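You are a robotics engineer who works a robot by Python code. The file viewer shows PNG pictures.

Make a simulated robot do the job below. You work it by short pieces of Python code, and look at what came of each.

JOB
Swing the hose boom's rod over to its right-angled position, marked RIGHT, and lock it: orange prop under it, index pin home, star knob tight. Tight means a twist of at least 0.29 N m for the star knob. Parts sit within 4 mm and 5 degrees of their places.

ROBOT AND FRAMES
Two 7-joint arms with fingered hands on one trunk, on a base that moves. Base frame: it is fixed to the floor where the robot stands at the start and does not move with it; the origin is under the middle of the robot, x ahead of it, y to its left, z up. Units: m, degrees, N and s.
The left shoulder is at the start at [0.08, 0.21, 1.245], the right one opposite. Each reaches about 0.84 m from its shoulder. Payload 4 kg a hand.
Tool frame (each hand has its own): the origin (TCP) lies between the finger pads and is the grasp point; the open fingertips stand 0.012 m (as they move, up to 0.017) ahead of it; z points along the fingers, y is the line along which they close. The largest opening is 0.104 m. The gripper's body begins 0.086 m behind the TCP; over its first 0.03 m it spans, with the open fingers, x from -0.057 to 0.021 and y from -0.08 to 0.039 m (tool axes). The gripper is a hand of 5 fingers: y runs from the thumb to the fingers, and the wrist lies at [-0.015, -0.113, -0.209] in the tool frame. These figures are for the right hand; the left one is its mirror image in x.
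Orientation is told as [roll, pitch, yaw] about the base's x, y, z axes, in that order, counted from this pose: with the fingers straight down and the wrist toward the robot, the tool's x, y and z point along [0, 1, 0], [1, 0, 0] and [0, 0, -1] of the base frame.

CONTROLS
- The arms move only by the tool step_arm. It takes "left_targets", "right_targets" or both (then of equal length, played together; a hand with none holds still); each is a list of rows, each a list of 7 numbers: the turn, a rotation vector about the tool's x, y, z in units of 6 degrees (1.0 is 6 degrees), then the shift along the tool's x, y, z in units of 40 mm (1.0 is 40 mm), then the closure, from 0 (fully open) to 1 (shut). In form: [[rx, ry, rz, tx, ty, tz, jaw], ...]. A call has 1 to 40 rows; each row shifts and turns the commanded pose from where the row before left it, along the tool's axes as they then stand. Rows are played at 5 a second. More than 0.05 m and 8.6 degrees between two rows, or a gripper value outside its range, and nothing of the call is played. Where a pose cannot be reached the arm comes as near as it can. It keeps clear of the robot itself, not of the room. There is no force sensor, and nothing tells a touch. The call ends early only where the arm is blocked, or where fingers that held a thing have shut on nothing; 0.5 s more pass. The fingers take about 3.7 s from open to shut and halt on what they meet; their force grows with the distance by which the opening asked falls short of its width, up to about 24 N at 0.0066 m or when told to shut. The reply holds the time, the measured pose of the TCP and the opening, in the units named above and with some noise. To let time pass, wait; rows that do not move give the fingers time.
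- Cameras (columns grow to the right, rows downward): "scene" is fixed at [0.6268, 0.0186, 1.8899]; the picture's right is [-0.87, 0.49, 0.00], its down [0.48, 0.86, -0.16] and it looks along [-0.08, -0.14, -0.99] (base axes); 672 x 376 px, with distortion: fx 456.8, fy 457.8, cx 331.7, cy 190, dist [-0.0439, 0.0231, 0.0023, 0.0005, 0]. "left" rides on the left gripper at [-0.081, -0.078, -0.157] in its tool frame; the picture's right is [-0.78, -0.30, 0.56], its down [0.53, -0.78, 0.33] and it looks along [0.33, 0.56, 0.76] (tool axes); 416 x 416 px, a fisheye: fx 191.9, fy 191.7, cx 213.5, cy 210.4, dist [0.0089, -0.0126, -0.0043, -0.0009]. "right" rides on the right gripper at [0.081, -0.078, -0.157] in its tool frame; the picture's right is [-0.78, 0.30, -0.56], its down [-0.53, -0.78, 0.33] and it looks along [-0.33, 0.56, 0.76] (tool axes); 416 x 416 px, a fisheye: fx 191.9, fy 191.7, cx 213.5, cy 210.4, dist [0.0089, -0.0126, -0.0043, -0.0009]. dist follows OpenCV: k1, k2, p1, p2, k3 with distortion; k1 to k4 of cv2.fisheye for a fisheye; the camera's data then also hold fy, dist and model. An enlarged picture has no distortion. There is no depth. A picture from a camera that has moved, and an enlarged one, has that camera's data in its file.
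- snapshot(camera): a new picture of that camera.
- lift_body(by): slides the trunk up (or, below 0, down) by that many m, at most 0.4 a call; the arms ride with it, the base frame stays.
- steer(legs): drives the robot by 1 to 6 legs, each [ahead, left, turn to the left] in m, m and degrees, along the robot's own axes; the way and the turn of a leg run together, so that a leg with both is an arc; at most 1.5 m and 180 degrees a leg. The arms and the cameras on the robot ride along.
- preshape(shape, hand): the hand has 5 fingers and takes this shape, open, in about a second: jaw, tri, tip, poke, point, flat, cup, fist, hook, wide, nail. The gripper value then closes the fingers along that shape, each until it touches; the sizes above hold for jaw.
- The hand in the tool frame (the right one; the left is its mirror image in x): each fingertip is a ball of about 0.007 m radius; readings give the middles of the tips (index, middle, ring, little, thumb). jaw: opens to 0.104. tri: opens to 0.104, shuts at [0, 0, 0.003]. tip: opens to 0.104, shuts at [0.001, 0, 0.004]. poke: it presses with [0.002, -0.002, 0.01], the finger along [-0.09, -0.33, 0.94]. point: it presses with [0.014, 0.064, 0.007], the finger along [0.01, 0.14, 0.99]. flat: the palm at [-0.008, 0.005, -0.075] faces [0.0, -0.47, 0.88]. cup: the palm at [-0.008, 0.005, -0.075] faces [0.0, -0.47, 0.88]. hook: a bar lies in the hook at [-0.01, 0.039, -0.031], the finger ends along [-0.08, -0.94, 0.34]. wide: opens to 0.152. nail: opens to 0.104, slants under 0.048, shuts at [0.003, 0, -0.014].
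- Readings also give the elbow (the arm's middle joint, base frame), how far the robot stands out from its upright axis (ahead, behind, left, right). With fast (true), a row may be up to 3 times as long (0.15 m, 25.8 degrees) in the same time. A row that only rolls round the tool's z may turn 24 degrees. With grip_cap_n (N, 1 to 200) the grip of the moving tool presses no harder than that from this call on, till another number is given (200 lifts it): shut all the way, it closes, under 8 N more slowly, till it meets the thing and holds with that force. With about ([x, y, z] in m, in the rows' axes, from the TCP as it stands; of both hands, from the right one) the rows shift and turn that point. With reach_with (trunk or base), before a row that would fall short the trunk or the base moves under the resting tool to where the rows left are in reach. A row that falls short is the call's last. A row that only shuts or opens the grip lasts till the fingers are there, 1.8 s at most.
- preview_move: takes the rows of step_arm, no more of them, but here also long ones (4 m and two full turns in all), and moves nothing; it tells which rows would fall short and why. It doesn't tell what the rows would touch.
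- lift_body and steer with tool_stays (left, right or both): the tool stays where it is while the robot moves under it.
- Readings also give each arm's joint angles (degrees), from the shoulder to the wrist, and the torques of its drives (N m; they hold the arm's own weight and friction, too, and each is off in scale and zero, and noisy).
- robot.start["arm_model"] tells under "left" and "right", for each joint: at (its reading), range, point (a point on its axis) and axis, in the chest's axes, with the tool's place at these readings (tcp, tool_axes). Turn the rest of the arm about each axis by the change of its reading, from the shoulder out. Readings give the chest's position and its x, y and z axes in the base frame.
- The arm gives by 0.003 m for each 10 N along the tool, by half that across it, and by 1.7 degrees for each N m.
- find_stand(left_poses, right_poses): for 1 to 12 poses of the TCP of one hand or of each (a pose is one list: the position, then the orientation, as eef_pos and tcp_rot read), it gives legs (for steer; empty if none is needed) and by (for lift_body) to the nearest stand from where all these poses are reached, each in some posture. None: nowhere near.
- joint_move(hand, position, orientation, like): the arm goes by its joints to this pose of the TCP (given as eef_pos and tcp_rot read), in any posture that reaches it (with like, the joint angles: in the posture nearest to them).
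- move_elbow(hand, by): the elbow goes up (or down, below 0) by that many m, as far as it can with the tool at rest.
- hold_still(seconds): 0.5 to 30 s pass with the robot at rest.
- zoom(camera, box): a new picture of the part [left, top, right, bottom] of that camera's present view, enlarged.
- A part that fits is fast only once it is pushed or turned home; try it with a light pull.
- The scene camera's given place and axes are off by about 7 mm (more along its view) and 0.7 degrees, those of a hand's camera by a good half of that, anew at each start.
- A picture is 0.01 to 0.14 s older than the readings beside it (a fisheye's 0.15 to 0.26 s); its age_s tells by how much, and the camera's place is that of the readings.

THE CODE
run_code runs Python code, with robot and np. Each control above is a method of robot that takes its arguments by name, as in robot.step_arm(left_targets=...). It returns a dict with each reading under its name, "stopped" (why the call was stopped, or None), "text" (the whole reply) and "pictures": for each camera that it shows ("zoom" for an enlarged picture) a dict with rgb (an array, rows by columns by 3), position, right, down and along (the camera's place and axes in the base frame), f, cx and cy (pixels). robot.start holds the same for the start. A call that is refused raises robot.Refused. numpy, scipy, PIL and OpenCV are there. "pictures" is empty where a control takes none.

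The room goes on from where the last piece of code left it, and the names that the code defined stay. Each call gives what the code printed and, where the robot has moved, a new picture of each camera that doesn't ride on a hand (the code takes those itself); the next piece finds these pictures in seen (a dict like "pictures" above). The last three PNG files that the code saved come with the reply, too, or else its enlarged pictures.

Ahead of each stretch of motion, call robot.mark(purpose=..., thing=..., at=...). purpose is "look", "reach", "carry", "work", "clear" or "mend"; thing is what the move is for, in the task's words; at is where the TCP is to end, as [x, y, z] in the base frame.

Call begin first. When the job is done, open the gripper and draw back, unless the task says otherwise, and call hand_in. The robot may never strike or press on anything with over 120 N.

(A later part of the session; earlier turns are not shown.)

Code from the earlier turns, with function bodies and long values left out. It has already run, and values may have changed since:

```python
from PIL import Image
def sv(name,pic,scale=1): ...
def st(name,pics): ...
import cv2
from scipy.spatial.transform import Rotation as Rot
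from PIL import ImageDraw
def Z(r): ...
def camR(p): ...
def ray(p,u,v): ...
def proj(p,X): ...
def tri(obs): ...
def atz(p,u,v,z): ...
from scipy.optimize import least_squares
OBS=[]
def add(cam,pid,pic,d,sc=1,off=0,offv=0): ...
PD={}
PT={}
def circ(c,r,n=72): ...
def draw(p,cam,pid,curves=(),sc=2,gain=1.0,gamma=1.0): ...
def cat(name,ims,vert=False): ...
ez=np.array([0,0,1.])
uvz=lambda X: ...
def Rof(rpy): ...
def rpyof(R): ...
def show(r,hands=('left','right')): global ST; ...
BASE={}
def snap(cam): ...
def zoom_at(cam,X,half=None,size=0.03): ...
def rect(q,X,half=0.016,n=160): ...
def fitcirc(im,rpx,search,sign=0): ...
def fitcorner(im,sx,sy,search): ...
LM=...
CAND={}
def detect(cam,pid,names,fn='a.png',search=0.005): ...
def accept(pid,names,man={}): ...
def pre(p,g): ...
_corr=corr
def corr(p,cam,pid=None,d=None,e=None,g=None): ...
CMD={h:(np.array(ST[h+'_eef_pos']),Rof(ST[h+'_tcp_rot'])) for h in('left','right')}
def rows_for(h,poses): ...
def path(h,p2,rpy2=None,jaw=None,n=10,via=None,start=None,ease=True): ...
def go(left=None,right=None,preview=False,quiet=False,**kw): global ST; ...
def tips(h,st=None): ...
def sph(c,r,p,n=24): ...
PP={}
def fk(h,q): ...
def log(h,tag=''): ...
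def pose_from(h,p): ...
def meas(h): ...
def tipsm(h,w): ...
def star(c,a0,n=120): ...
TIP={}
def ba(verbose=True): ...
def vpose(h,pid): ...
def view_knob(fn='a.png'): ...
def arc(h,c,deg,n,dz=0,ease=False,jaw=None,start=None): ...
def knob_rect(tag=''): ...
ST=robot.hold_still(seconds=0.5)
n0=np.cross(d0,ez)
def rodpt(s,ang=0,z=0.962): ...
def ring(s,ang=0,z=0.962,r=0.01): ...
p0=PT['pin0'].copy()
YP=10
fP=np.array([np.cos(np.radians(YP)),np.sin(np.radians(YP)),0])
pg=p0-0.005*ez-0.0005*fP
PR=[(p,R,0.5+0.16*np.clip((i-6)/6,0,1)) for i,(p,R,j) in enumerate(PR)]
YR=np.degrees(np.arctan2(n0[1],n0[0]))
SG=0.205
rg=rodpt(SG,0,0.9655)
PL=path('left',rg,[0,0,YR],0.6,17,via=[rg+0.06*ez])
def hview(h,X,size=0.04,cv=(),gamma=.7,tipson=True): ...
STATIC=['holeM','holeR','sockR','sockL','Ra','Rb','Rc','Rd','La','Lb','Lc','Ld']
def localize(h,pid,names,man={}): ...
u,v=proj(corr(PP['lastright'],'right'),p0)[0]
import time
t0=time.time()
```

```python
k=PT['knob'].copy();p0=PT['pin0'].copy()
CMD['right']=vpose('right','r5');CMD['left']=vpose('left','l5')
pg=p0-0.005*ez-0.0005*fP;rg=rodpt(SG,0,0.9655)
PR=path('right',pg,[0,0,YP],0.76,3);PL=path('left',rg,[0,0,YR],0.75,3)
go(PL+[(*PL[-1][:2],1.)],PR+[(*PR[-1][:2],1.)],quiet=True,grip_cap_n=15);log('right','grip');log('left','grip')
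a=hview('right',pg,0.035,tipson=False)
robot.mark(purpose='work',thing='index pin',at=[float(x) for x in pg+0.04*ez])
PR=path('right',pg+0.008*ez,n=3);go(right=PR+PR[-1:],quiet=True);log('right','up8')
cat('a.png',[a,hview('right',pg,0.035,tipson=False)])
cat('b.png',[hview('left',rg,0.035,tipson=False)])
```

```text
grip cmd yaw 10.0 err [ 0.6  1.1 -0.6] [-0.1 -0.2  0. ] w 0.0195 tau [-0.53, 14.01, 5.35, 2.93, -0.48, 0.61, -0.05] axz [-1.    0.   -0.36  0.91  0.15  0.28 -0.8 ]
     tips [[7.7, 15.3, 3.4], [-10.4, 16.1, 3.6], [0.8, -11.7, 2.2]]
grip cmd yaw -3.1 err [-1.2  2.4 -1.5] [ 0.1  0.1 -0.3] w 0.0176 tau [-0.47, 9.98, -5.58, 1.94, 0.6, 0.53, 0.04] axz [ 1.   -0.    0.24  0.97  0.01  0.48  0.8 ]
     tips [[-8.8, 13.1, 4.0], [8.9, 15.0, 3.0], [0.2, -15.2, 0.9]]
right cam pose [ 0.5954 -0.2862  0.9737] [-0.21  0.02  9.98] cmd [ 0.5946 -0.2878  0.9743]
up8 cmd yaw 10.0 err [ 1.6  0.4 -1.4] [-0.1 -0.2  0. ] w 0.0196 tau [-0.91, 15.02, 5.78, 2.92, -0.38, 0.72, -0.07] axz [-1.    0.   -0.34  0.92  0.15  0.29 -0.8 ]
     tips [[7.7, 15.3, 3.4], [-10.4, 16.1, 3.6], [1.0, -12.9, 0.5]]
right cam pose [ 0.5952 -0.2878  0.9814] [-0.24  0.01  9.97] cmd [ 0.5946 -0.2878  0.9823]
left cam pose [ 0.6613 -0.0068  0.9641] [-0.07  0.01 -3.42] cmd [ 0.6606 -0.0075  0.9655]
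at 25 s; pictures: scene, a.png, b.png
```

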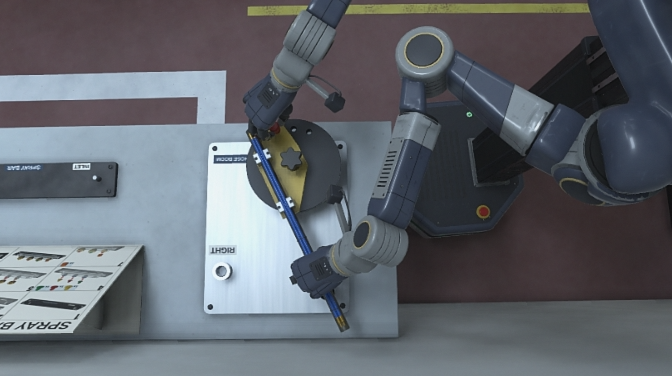

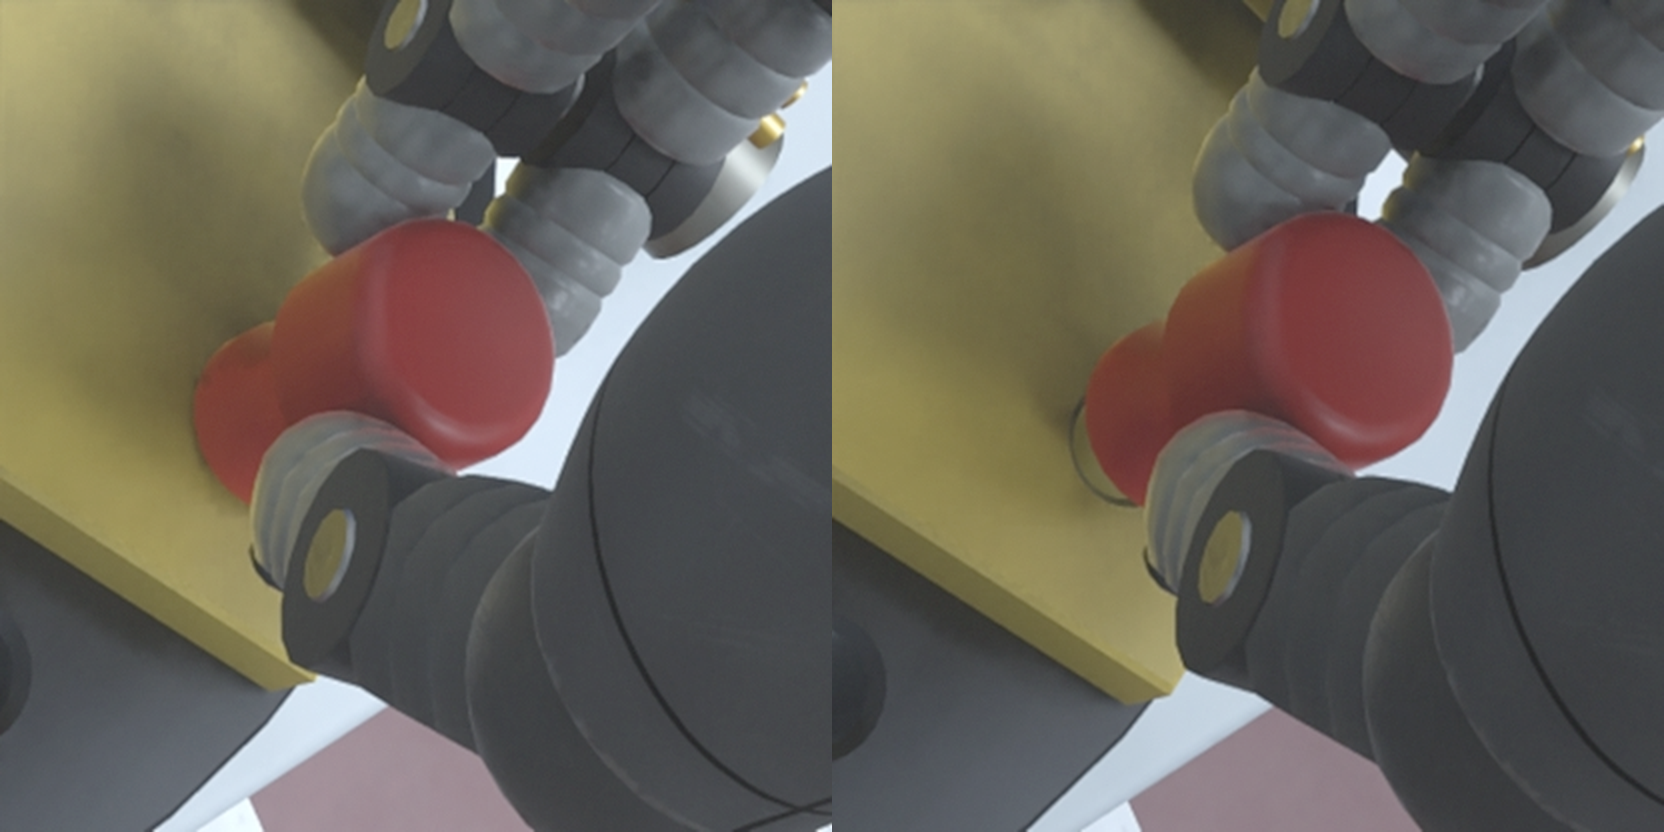

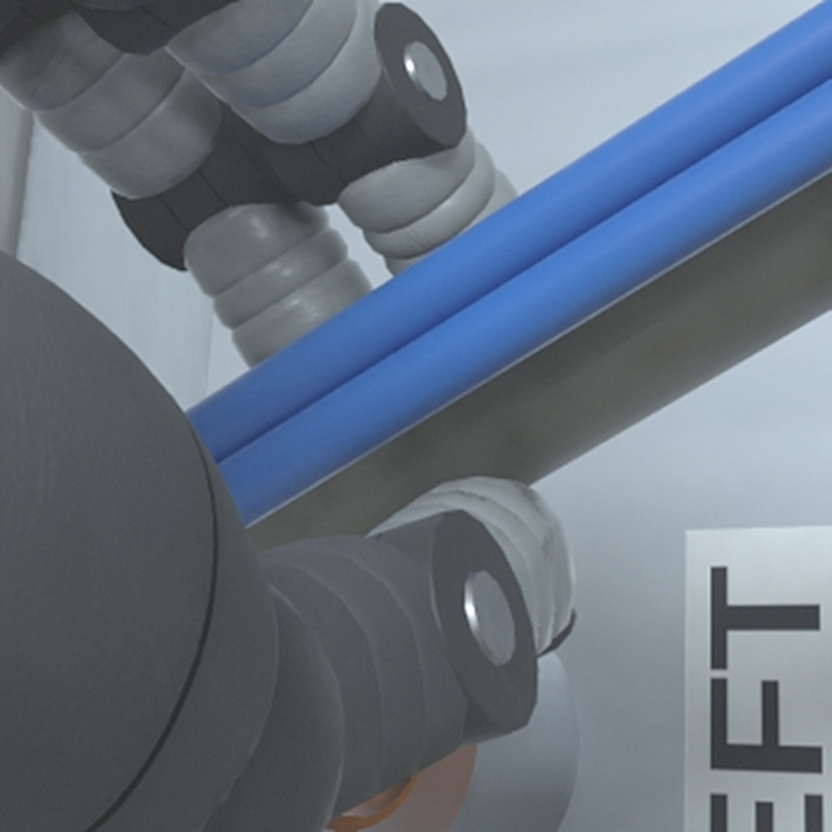

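```python
PP['pin8']=PP['lastright']
PR=path('right',pg+0.022*ez,n=3,ease=False);go(right=PR,quiet=True);log('right','up22')
ok=abs(ST['right_eef_pos'][2]-CMD['right'][0][2])<0.0035 and ST['right_width']>0.017
if ok:
    PR=path('right',pg+0.045*ez,n=4,ease=False);go(right=PR+PR[-1:]*2,quiet=True);log('right','up45')
a=hview('right',CMD['right'][0]-0.03*ez,0.04,tipson=False)
p=zoom_at('scene',CMD['right'][0]-0.03*ez,size=0.06)
cat('a.png',[a,draw(p,'scene','s',[],sc=1.3,gamma=.7)])
snap('left');cat('b.png',[draw(BASE['left'],'left',None),draw(BASE['right'],'right',None)])
```

```text
up22 cmd yaw 10.0 err [0.2 0.5 0. ] [-0.2 -0.3  0. ] w 0.0196 tau [-0.63, 14.74, 5.95, 2.74, -0.29, 0.66, -0.06] axz [-1.    0.   -0.31  0.92  0.18  0.29 -0.79]
     tips [[7.7, 15.3, 3.4], [-10.4, 16.1, 3.6], [1.0, -12.9, 0.5]]
up45 cmd yaw 10.0 err [ 0.8  1.6 -1. ] [-0.1 -0.3  0. ] w 0.0198 tau [-0.64, 14.77, 5.98, 2.12, -0.34, 0.7, -0.07] axz [-1.    0.   -0.28  0.92  0.22  0.29 -0.8 ]
     tips [[7.6, 16.0, 2.2], [-10.4, 16.1, 3.6], [0.0, -11.6, 0.9]]
right cam pose [ 0.5956 -0.2868  1.0178] [-0.2   0.02 10.01] cmd [ 0.5946 -0.2878  1.0193]
at 28 s; pictures: scene, a.png, b.png
```

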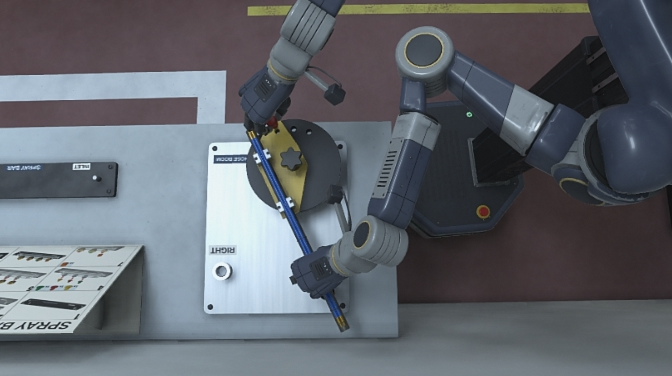

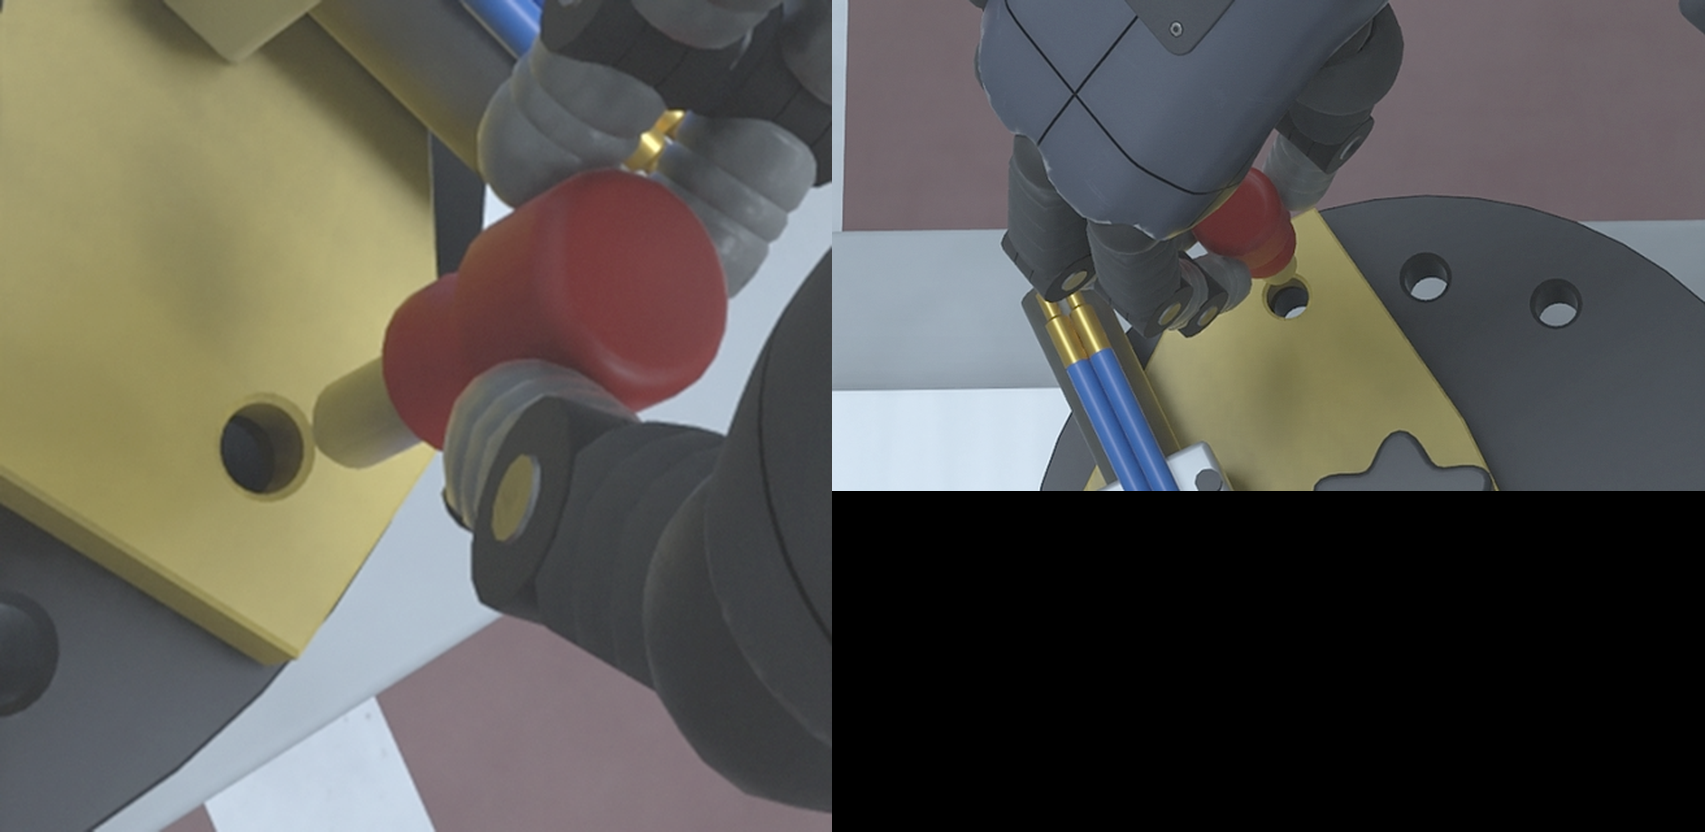

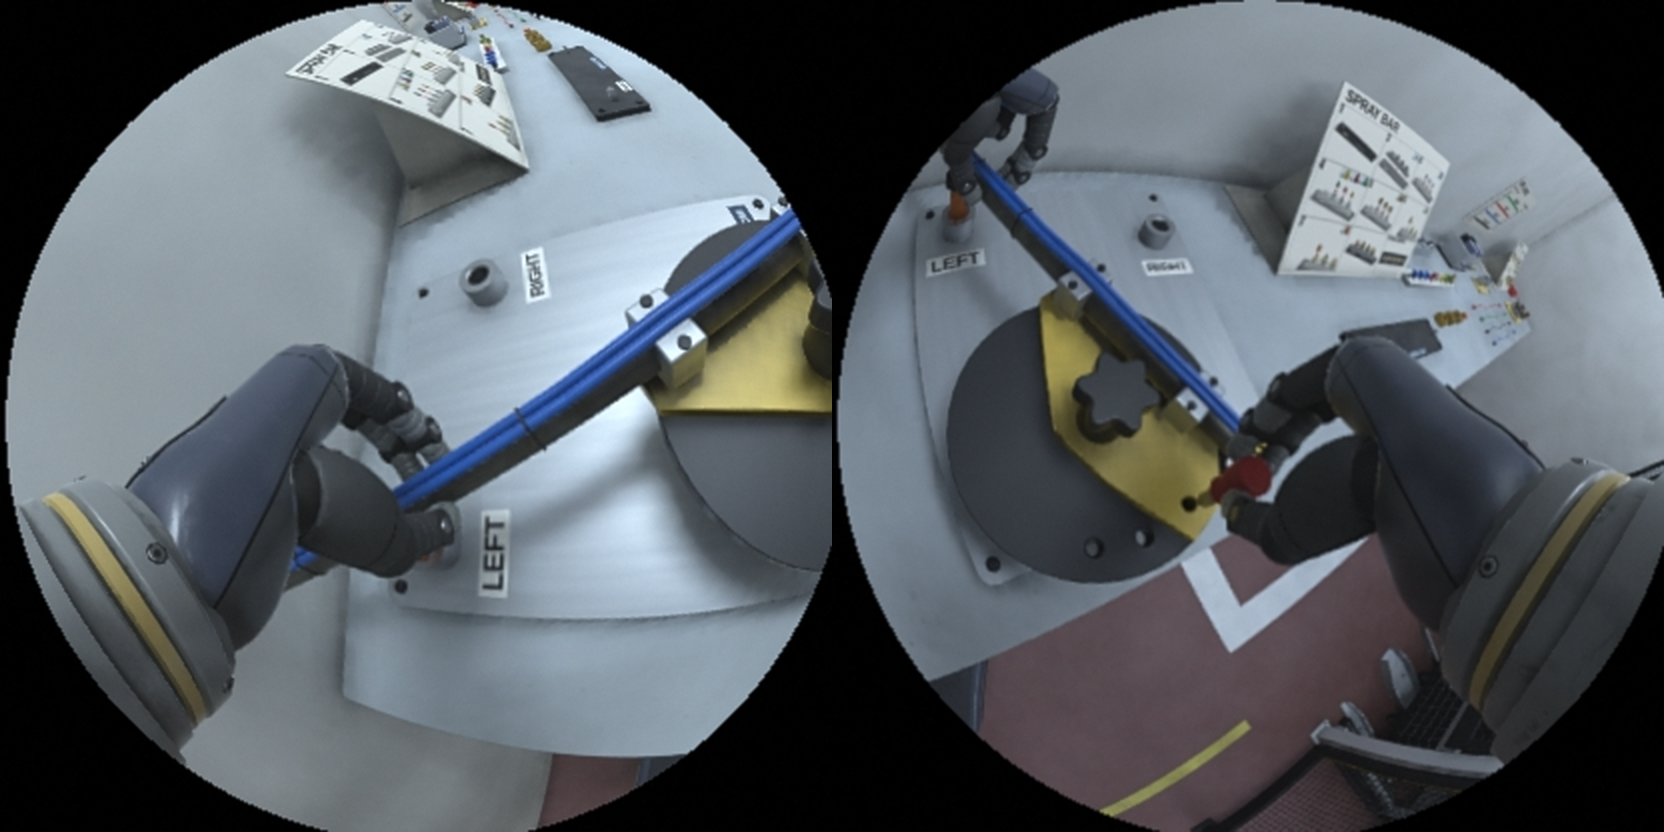

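```python
PP['pin45']=PP['lastright']
C0={n:PT[n].copy() for n in('c1','c2','c3','c4')};C0['ph']=np.r_[p0[:2],0.948];LM['ph']=('c',.0066,0)
def rotk(X,a): return k+Rot.from_euler('z',a,degrees=True).apply(X-k)
def angof(X): d=X-k;return np.degrees(np.arctan2(d[1],d[0]))
def boom(cam,pid,guess,names,fn='a.png',search=.004):
    for n in names: PT['m'+n]=rotk(C0[n],guess);LM['m'+n]=LM[n]
    detect(cam,pid,['m'+n for n in names],fn,search=search);out=[]
    for n in names:
        _,p,q,back,x,y=CAND[pid,'m'+n];u,v=proj(q,back(x,y))[0];X=atz(corr(p,cam,pid),u,v,C0[n][2])
        out.append(angof(X)-angof(C0[n]));print(n,X,'ang %.2f'%out[-1],'dr %.1f'%(1000*(np.linalg.norm((X-k)[:2])-np.linalg.norm((C0[n]-k)[:2]))))
    return out
boom('scene','s',0,['c3','c4','ph'])
robot.mark(purpose='work',thing="hose boom's rod",at=[float(x) for x in rodpt(SG,-19,0.9655)])
PL=arc('left',k,-1.0,2);go(left=PL,quiet=True);log('left','-1')
boom('scene','s',-1,['c3','c4','ph'],'b.png')
```

```text
s mc3 [-0.2 -0. ] r 3.24 | s mc4 [-0.1  0.4] r 3.24 | s mph [ 1.3 -1.3] r 6.36 | 
c3 [ 0.6405 -0.1367  0.9781] ang 0.08 dr -0.1
c4 [ 0.6665 -0.1379  0.9781] ang 0.20 dr 0.2
ph [ 0.5965 -0.289   0.948 ] ang 1.01 dr 1.3
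-1 cmd yaw -4.1 err [ 0.1  2.2 -0.1] [0.3 0.  0.3] w 0.0173 tau [-0.12, 10.6, -5.73, 1.6, 1.06, 0.48, 0.07] axz [ 1.   -0.    0.24  0.97  0.01  0.47  0.79]
     tips [[-8.8, 13.1, 4.0], [9.2, 14.0, 3.5], [-0.2, -16.0, 1.9]]
s mc3 [-0.3  0.3] r 3.24 | s mc4 [-0.3  0.8] r 3.24 | s mph [ 0.8 -1.2] r 6.36 | 
c3 [ 0.6416 -0.1371  0.9781] ang -0.74 dr 0.1
c4 [ 0.6676 -0.1387  0.9781] ang -0.57 dr 0.4
ph [ 0.5946 -0.2888  0.948 ] ang -0.32 dr 1.1
at 28 s; pictures: scene, a.png, b.png
```

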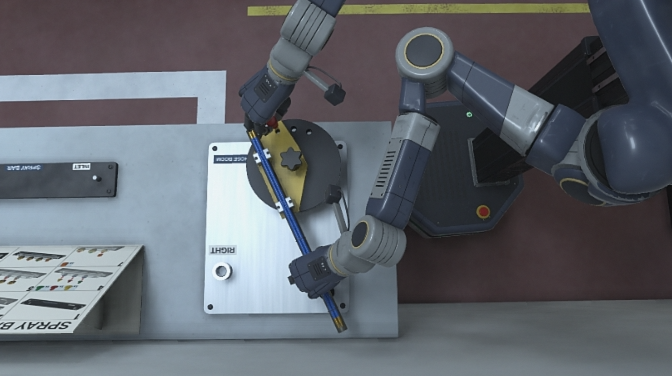

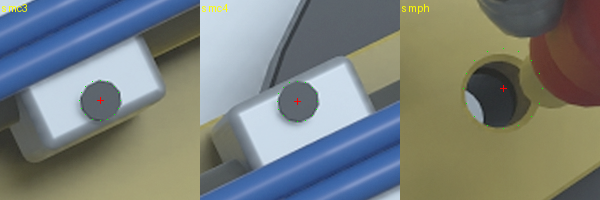

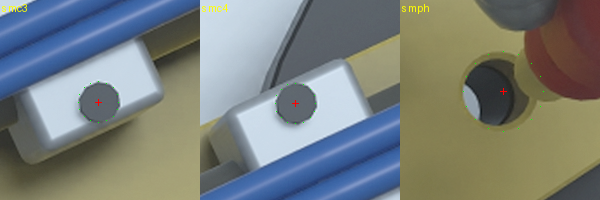

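```python
PL=arc('left',k,-18.0,11,ease=True)
ph=CMD['right'][0]+np.r_[(PT['holeR']-p0)[:2],0]
PR=path('right',ph,n=11)
go(PL+PL[-1:],PR+PR[-1:],quiet=True);log('left','-19');log('right','hover')
boom('scene','s',-19,['c3','c4'],'b.png')
a=hview('left',PT['sockL']+.03*ez,0.05,tipson=False)
p=zoom_at('scene',PT['sockL']+.03*ez,size=0.06);PP['propS']=p
p2=zoom_at('scene',k,size=0.07)
cat('c.png',[draw(p,'scene','s',[],sc=1.3,gamma=.7),draw(p2,'scene','s',[],sc=1.3,gamma=.7)],True)
snap('right');p=zoom_at('right',PT['sockL']+.03*ez,size=0.04);PP['propR']=p
cat('a.png',[draw(BASE['left'],'left',None),draw(p,'right',None,[circ(PT['sockL']+ez*.052,.016,36),circ(PT['sockL']+ez*.042,.016,36),circ(PT['sockL'],.0188,36)],gamma=.7)])
```

```text
-19 cmd yaw -22.1 err [ 0.4  2.1 -0.4] [ 0.1 -0.2  0. ] w 0.0167 tau [-1.31, 12.31, -5.33, 1.73, 0.88, 0.13, 0.08] axz [1.   0.   0.22 0.97 0.02 0.55 0.79]
     tips [[-8.8, 13.1, 4.0], [9.2, 14.0, 3.5], [-0.2, -16.0, 1.9]]
hover cmd yaw 10.0 err [ 1.5  1.2 -1.6] [-0.1 -0.2 -0.1] w 0.0192 tau [-0.88, 13.57, 5.71, 2.39, -0.48, 0.61, -0.03] axz [-1.    0.   -0.32  0.92  0.26  0.38 -0.8 ]
     tips [[7.6, 16.0, 2.2], [-8.1, 16.0, 2.6], [1.5, -13.8, 2.1]]
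s mc3 [-0.5  0.4] r 3.24 | s mc4 [-0.4  0.7] r 3.24 | 
c3 [ 0.6615 -0.1537  0.9781] ang -18.59 dr -0.1
c4 [ 0.6857 -0.1633  0.9781] ang -18.54 dr -0.0
left cam pose [ 0.7233 -0.0372  0.9633] [  0.13  -0.33 -22.08] cmd [ 0.723  -0.0383  0.9655]
at 31 s; pictures: scene, b.png, c.png, a.png
```

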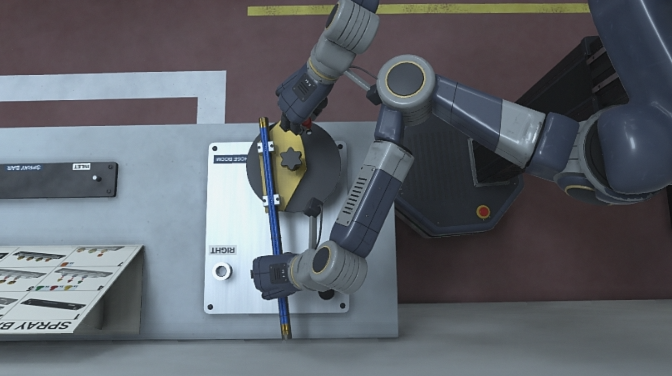

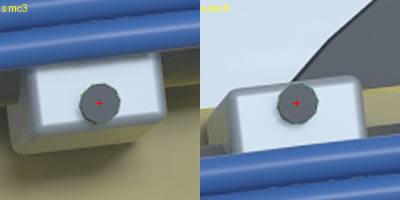

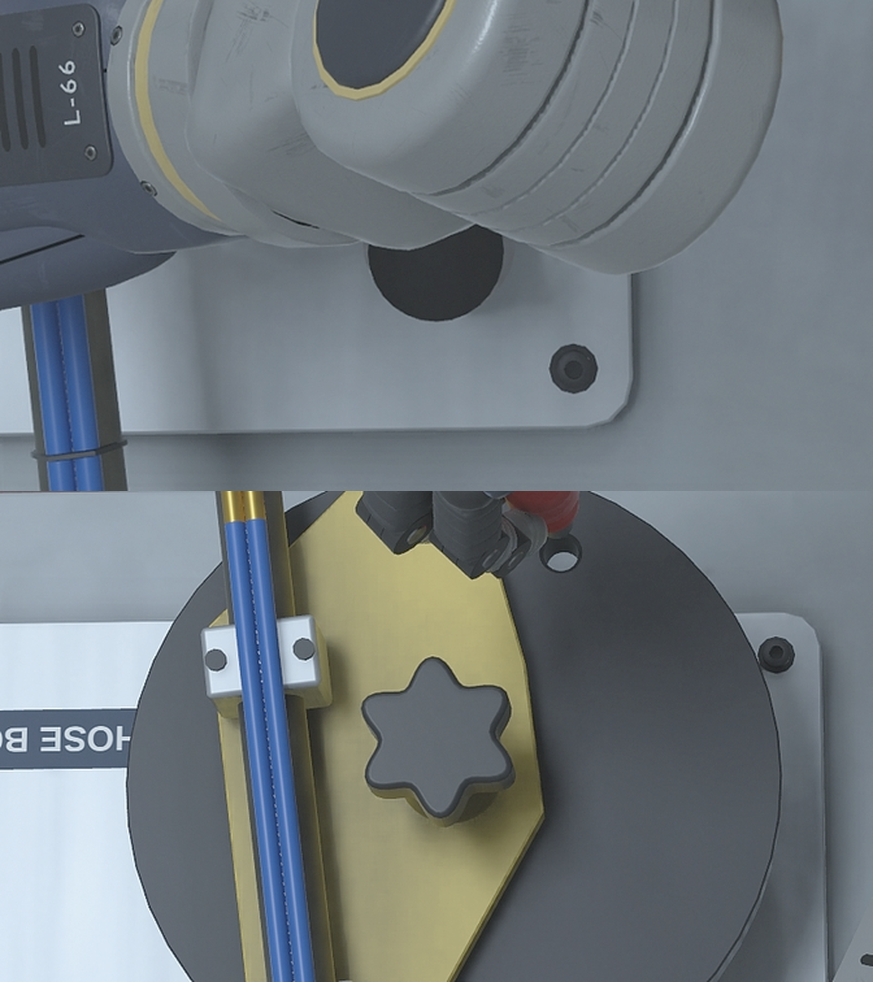

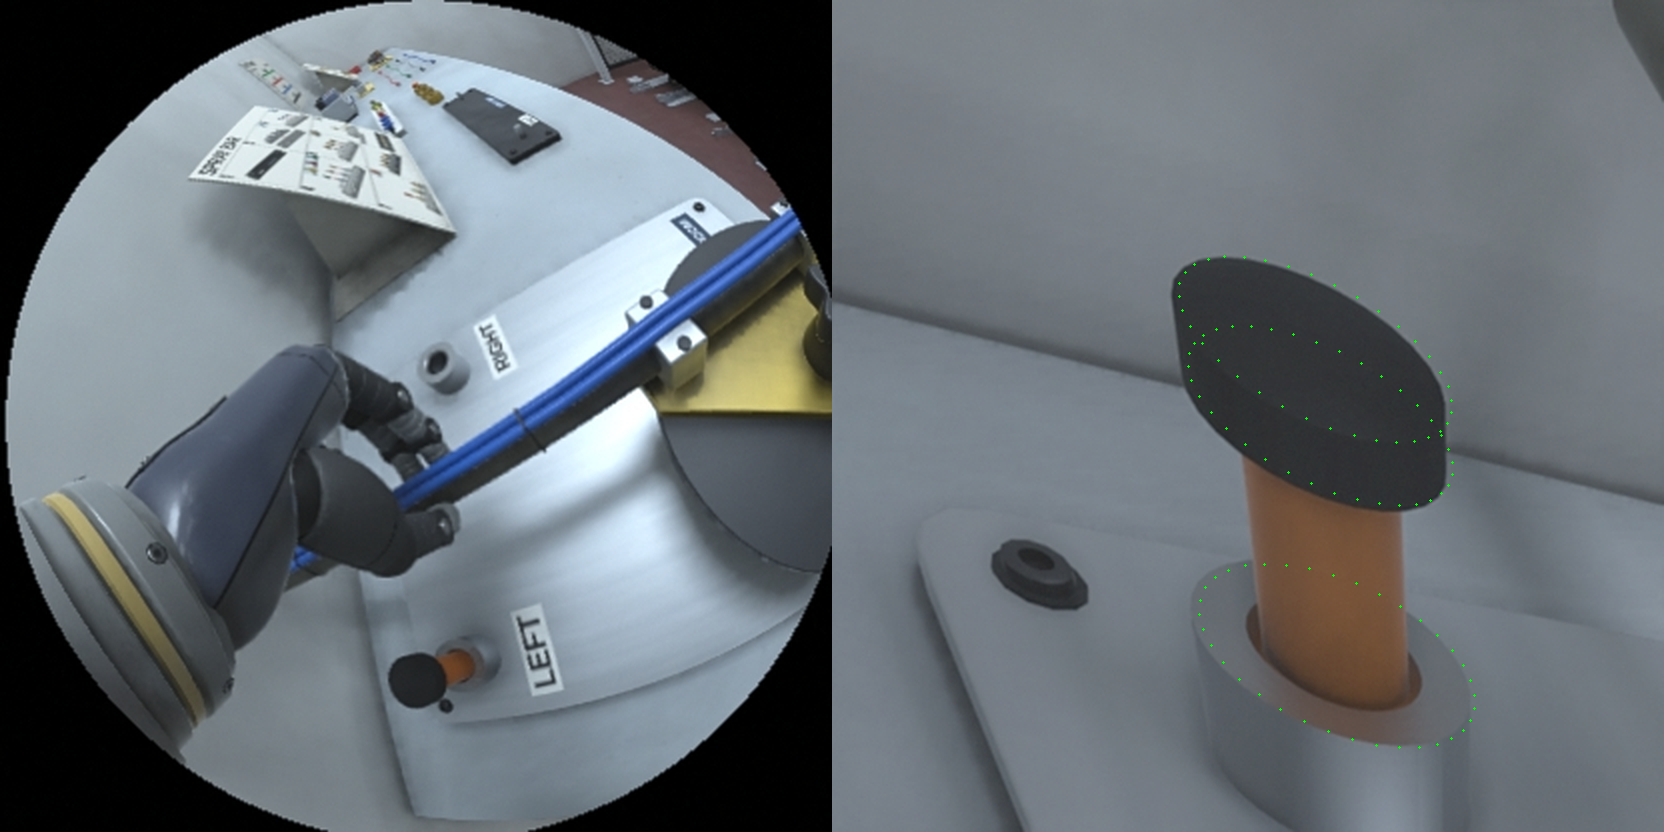

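```python
print(ST['left_elbow'],BASE['right']['position'])
sL=PT['sockL'].copy();sR=PT['sockR'].copy();YQ=-15
qg=np.r_[sL[:2],0.9448]
PL=path('left',qg,[0,0,YQ],0.56,16,via=[CMD['left'][0]+0.075*ez,qg+0.11*ez],start=(*CMD['left'],0.6))
PR=arc('right',np.r_[PT['holeR'][:2],1.0],52,16,ease=True)
go(PL,PR,preview=True)
robot.mark(purpose='reach',thing='orange prop',at=[float(x) for x in qg])
go(left=[(*CMD['left'],0.6)],quiet=True)
r_=go(PL+PL[-1:]*2,PR+PR[-1:]*2)
cv=[circ(sL+ez*.052,.016,36),circ(sL+ez*.042,.016,36),circ(sL,.0188,36)]
cat('a.png',[hview('left',qg-.015*ez,0.04,cv),hview('right',CMD['right'][0]-0.03*ez,0.04,tipson=False)])
detect('left','l6',STATIC,'b.png',search=.004)
```

```text
[0.3853, -0.1669, 1.1771] [ 0.446  -0.1881  1.1756]
every row is in reach
left fingertips at the last pose, as now bent (base frame): [[0.676, 0.043, 0.94], [0.68, 0.059, 0.941], [0.666, 0.079, 1.009], [0.668, 0.091, 1.015], [0.649, 0.058, 0.942]]
right fingertips at the last pose, as now bent (base frame): [[0.538, -0.237, 1.015], [0.552, -0.244, 1.015], [0.558, -0.27, 1.085], [0.568, -0.276, 1.09], [0.531, -0.266, 1.016]]
t 36.5 stopped None base [0.0631, -0.0852, -24.0] chest [0.0667, -0.0871, 1.2446]
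left [0.6647, 0.0533, 0.9452] [0.2, -0.2, -14.9] w 0.0453 tri elbow [0.392, -0.154, 1.1595] v=0.051
   q [-24.8, 73.1, 96.2, 101.9, -36.4, -75.6, -74.8] tau [-0.47, 10.63, -4.96, 2.28, 0.77, 0.18, 0.02]
   tips [[-0.0086, 0.0286, 0.0043], [0.0091, 0.0287, 0.0044], [0.0242, -0.0062, -0.0547], [0.0362, -0.0073, -0.0613], [-0.0005, -0.0295, 0.0033]]
right [0.5382, -0.2548, 1.0173] [0.1, 0.2, 62.0] w 0.018 tri elbow [0.2478, -0.5117, 1.1455] v=-0.333
   q [17.7, 71.9, -69.2, 76.2, 87.1, -73.7, -34.2] tau [-0.51, 14.3, 5.44, 3.01, 0.37, 0.72, 0.01]
   tips [[0.0081, 0.0158, 0.0031], [-0.0083, 0.0162, 0.0029], [-0.0251, -0.0041, -0.0658], [-0.0374, -0.0055, -0.0713], [0.0015, -0.0138, 0.0021]]
   err left [0.3 1.  0.4] [ 0.2 -0.2  0.1]
   err right [ 1.4  2.  -2. ] [0.1 0.2 0. ]
left cam pose [0.6636 0.0537 0.9443] [  0.2   -0.29 -14.87] cmd [0.6644 0.0523 0.9448]
right cam pose [ 0.5375 -0.2537  1.0174] [ 0.1   0.03 62.05] cmd [ 0.5368 -0.2568  1.0193]
l6 sockR [1.1 0. ] r 18.89 | l6 sockL [-0.5  0.7] r 18.89 | l6 Ra [-4.3  0.4] r 0.48 | l6 Rb [0.2 3.9] r 0.48 | l6 Rc [ 1.1 -0.5] r 0.48 | l6 Rd [ 1.2 -0.3] r 0.48 | l6 La [-0.5  0.5] r 0.48 | l6 Lb [-0.5  0.5] r 0.48 | l6 Lc [-1.8  1.6] r 0.48 | l6 Ld [-0.3  0.6] r 0.48 |
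at 37 s; pictures: scene, a.png, b.png
```

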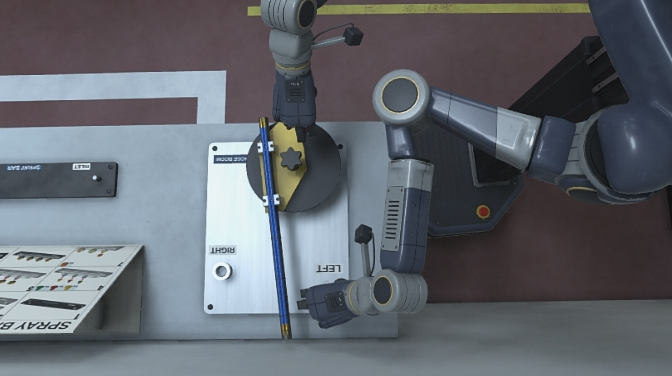

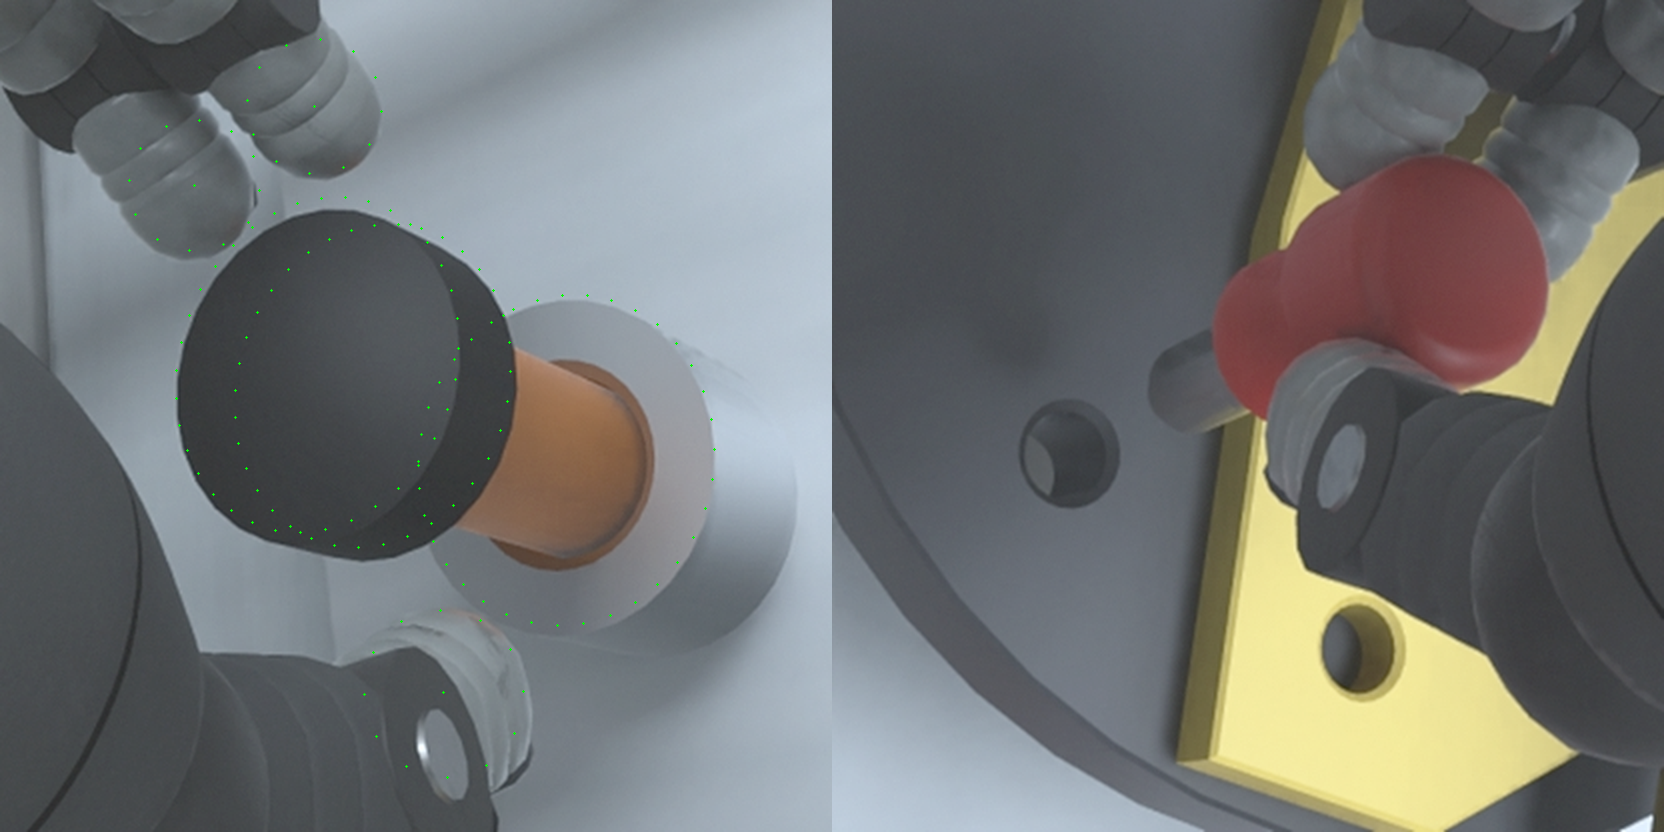

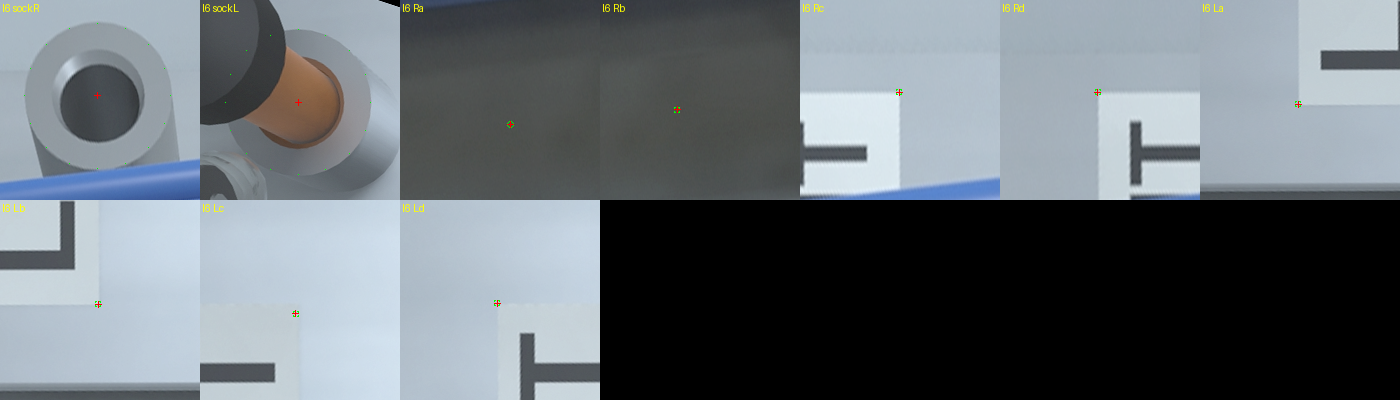

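```python
pl,Rl=localize('left','l6',['sockR','sockL','Rc','Rd','La','Lb','Ld'])
PP['pin62']=PP['lastright']
def toolview(h,p,X=(0,0,.025),n=600,half=.034):
    # fixed virtual view in the tool frame
    p_,R_=pose_from(h,p);q=corr(p,h);c=p_+R_@np.array(X);d=c-q['position'];d/=np.linalg.norm(d)
    a=np.cross(R_[:,2],d);a/=np.linalg.norm(a);b=np.cross(d,a)
    g=(np.arange(n)-(n-1)/2)*2*half/n;A,B=np.meshgrid(g,g)
    m=proj(q,c+A.reshape(-1,1)*a+B.reshape(-1,1)*b).reshape(n,n,2).astype(np.float32)
    im=cv2.remap(np.asarray(p['rgb']).astype(np.uint8),m[...,0],m[...,1],cv2.INTER_CUBIC)
    dist=np.linalg.norm(c-q['position'])
    return dict(rgb=im,position=R_.T@(q['position']-p_),right=R_.T@a,down=R_.T@b,along=R_.T@d,f=dist*n/2/half,cx=(n-1)/2,cy=(n-1)/2)
def tdraw(v,curves=(),gamma=.7):
    I=Image.fromarray((255*(v['rgb']/255.)**gamma).astype(np.uint8));d=ImageDraw.Draw(I)
    for c in curves:
        for u,w in proj(v,np.array(c)): d.rectangle([u-.5,w-.5,u+.5,w+.5],fill=(0,255,0))
    return I
def pincv(x,y,tx=0,ty=0,z0=-.0055):
    f=lambda dz:[x+tx*dz,y+ty*dz,z0+dz]
    return [circ(f(.0015),.0107,30),circ(f(.031),.0085,30),circ(f(.061),.005,20)]
cat('a.png',[tdraw(toolview('right',PP[n]),pincv(-.0003,.002)) for n in('pin8','pin45','pin62')])
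```

```text
l6 pose [0.6644 0.0531 0.9437] [  0.27  -0.13 -14.87] cmd [0.6644 0.0523 0.9448] [  0.   0. -15.] res {'sockR': 0.2, 'sockL': 0.3, 'Rc': 0.3, 'Rd': 0.1, 'La': 0.2, 'Lb': 0.1, 'Ld': 0.5}
at 37 s; pictures: a.png
```

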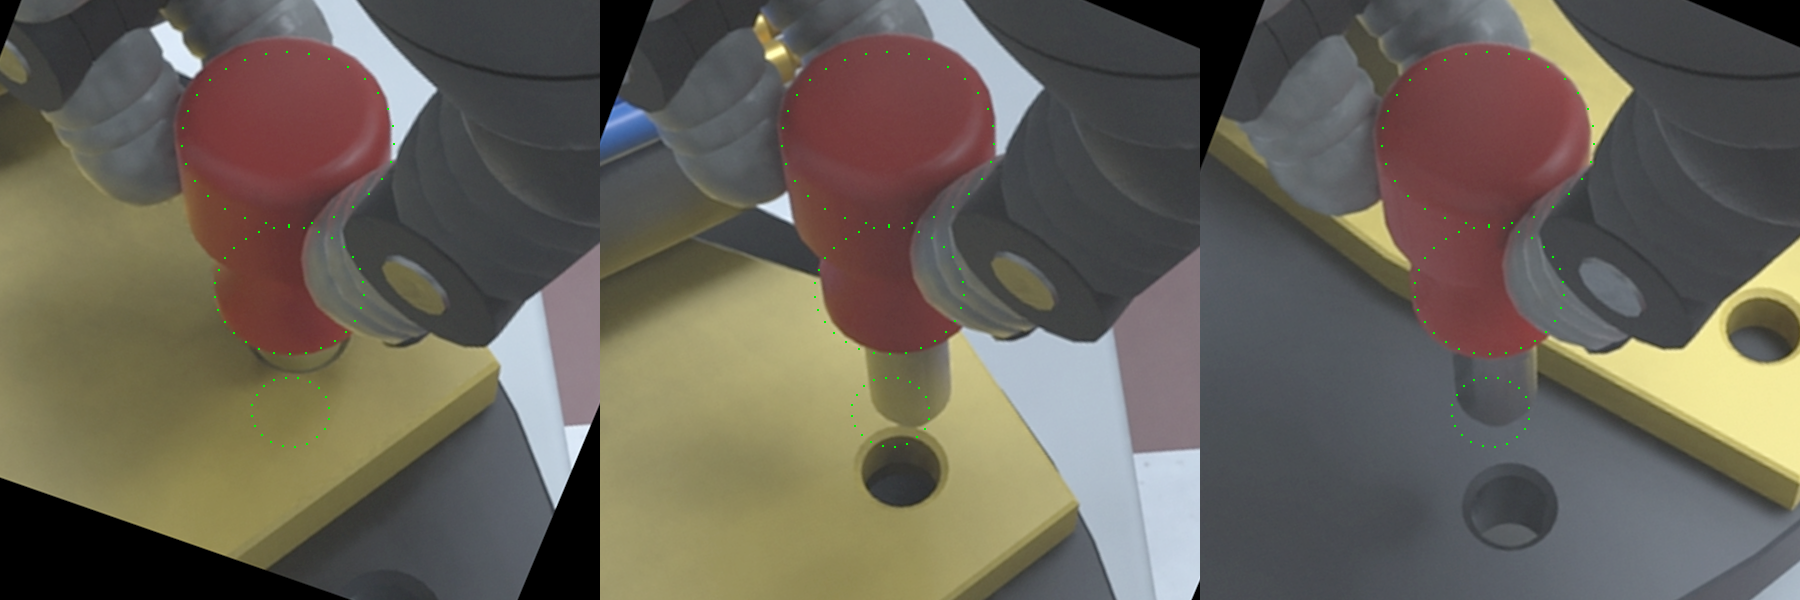

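```python
CMD['left']=(pl+[0,0,0.0002],Rl)
PL=path('left',np.r_[sL[:2],0.9438],[0,0,YQ],0.64,2)
go(left=PL+[(*PL[-1][:2],1.)],quiet=True,grip_cap_n=15);log('left','grip')
hview('left',qg-.03*ez,0.05);PP['q0']=PP['lastleft'];QG=CMD['left']
robot.mark(purpose='carry',thing='orange prop',at=[float(sR[0]),float(sR[1]),0.944])
PL=path('left',QG[0]+0.04*ez,n=7);go(left=PL+PL[-1:],quiet=True);log('left','up40')
hview('left',CMD['left'][0]-.03*ez,0.05);PP['q40']=PP['lastleft']
def propcv(x,y,tx=0,ty=0,z0=-.0033,L=.076):
    f=lambda dz:[x+tx*dz,y+ty*dz,z0+dz]
    return [circ(f(0),.016,40),circ(f(.0105),.016,40),circ(f(L),.0095,30)]
cat('a.png',[tdraw(toolview('left',PP[n],(0,0,.03),800,.042),propcv(0,0)) for n in('q0','q40')])
snap('right');p=zoom_at('right',sL+.045*ez,size=0.06)
if p is not None: cat('b.png',[draw(p,'right',None,[],gamma=.7)])
```

```text
grip cmd yaw -15.0 err [0.2 0.9 1.4] [ 0.2 -0.2  0.1] w 0.0267 tau [-0.31, 10.26, -5.17, 1.83, 0.86, 0.24, 0.06] axz [1.   0.   0.29 0.95 0.04 0.59 0.79]
     tips [[-8.9, 18.5, 4.0], [8.7, 18.7, 2.9], [-0.7, -22.7, 3.9]]
left cam pose [0.6634 0.0536 0.9442] [  0.19  -0.27 -14.87] cmd [0.6644 0.0523 0.9438]
up40 cmd yaw -15.0 err [-0.4  0.4  0.7] [-0.2  0.   0.1] w 0.0234 tau [-0.21, 11.11, -5.33, 1.52, 0.78, 0.13, 0.08] axz [ 1.    0.    0.2   0.98 -0.03  0.58  0.8 ]
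     tips [[-8.9, 18.5, 4.0], [8.7, 18.7, 2.9], [-0.8, -20.6, 3.1]]
left cam pose [0.6644 0.0518 0.9841] [ -0.15  -0.01 -14.93] cmd [0.6644 0.0523 0.9838]
at 40 s; pictures: scene, a.png, b.png
```

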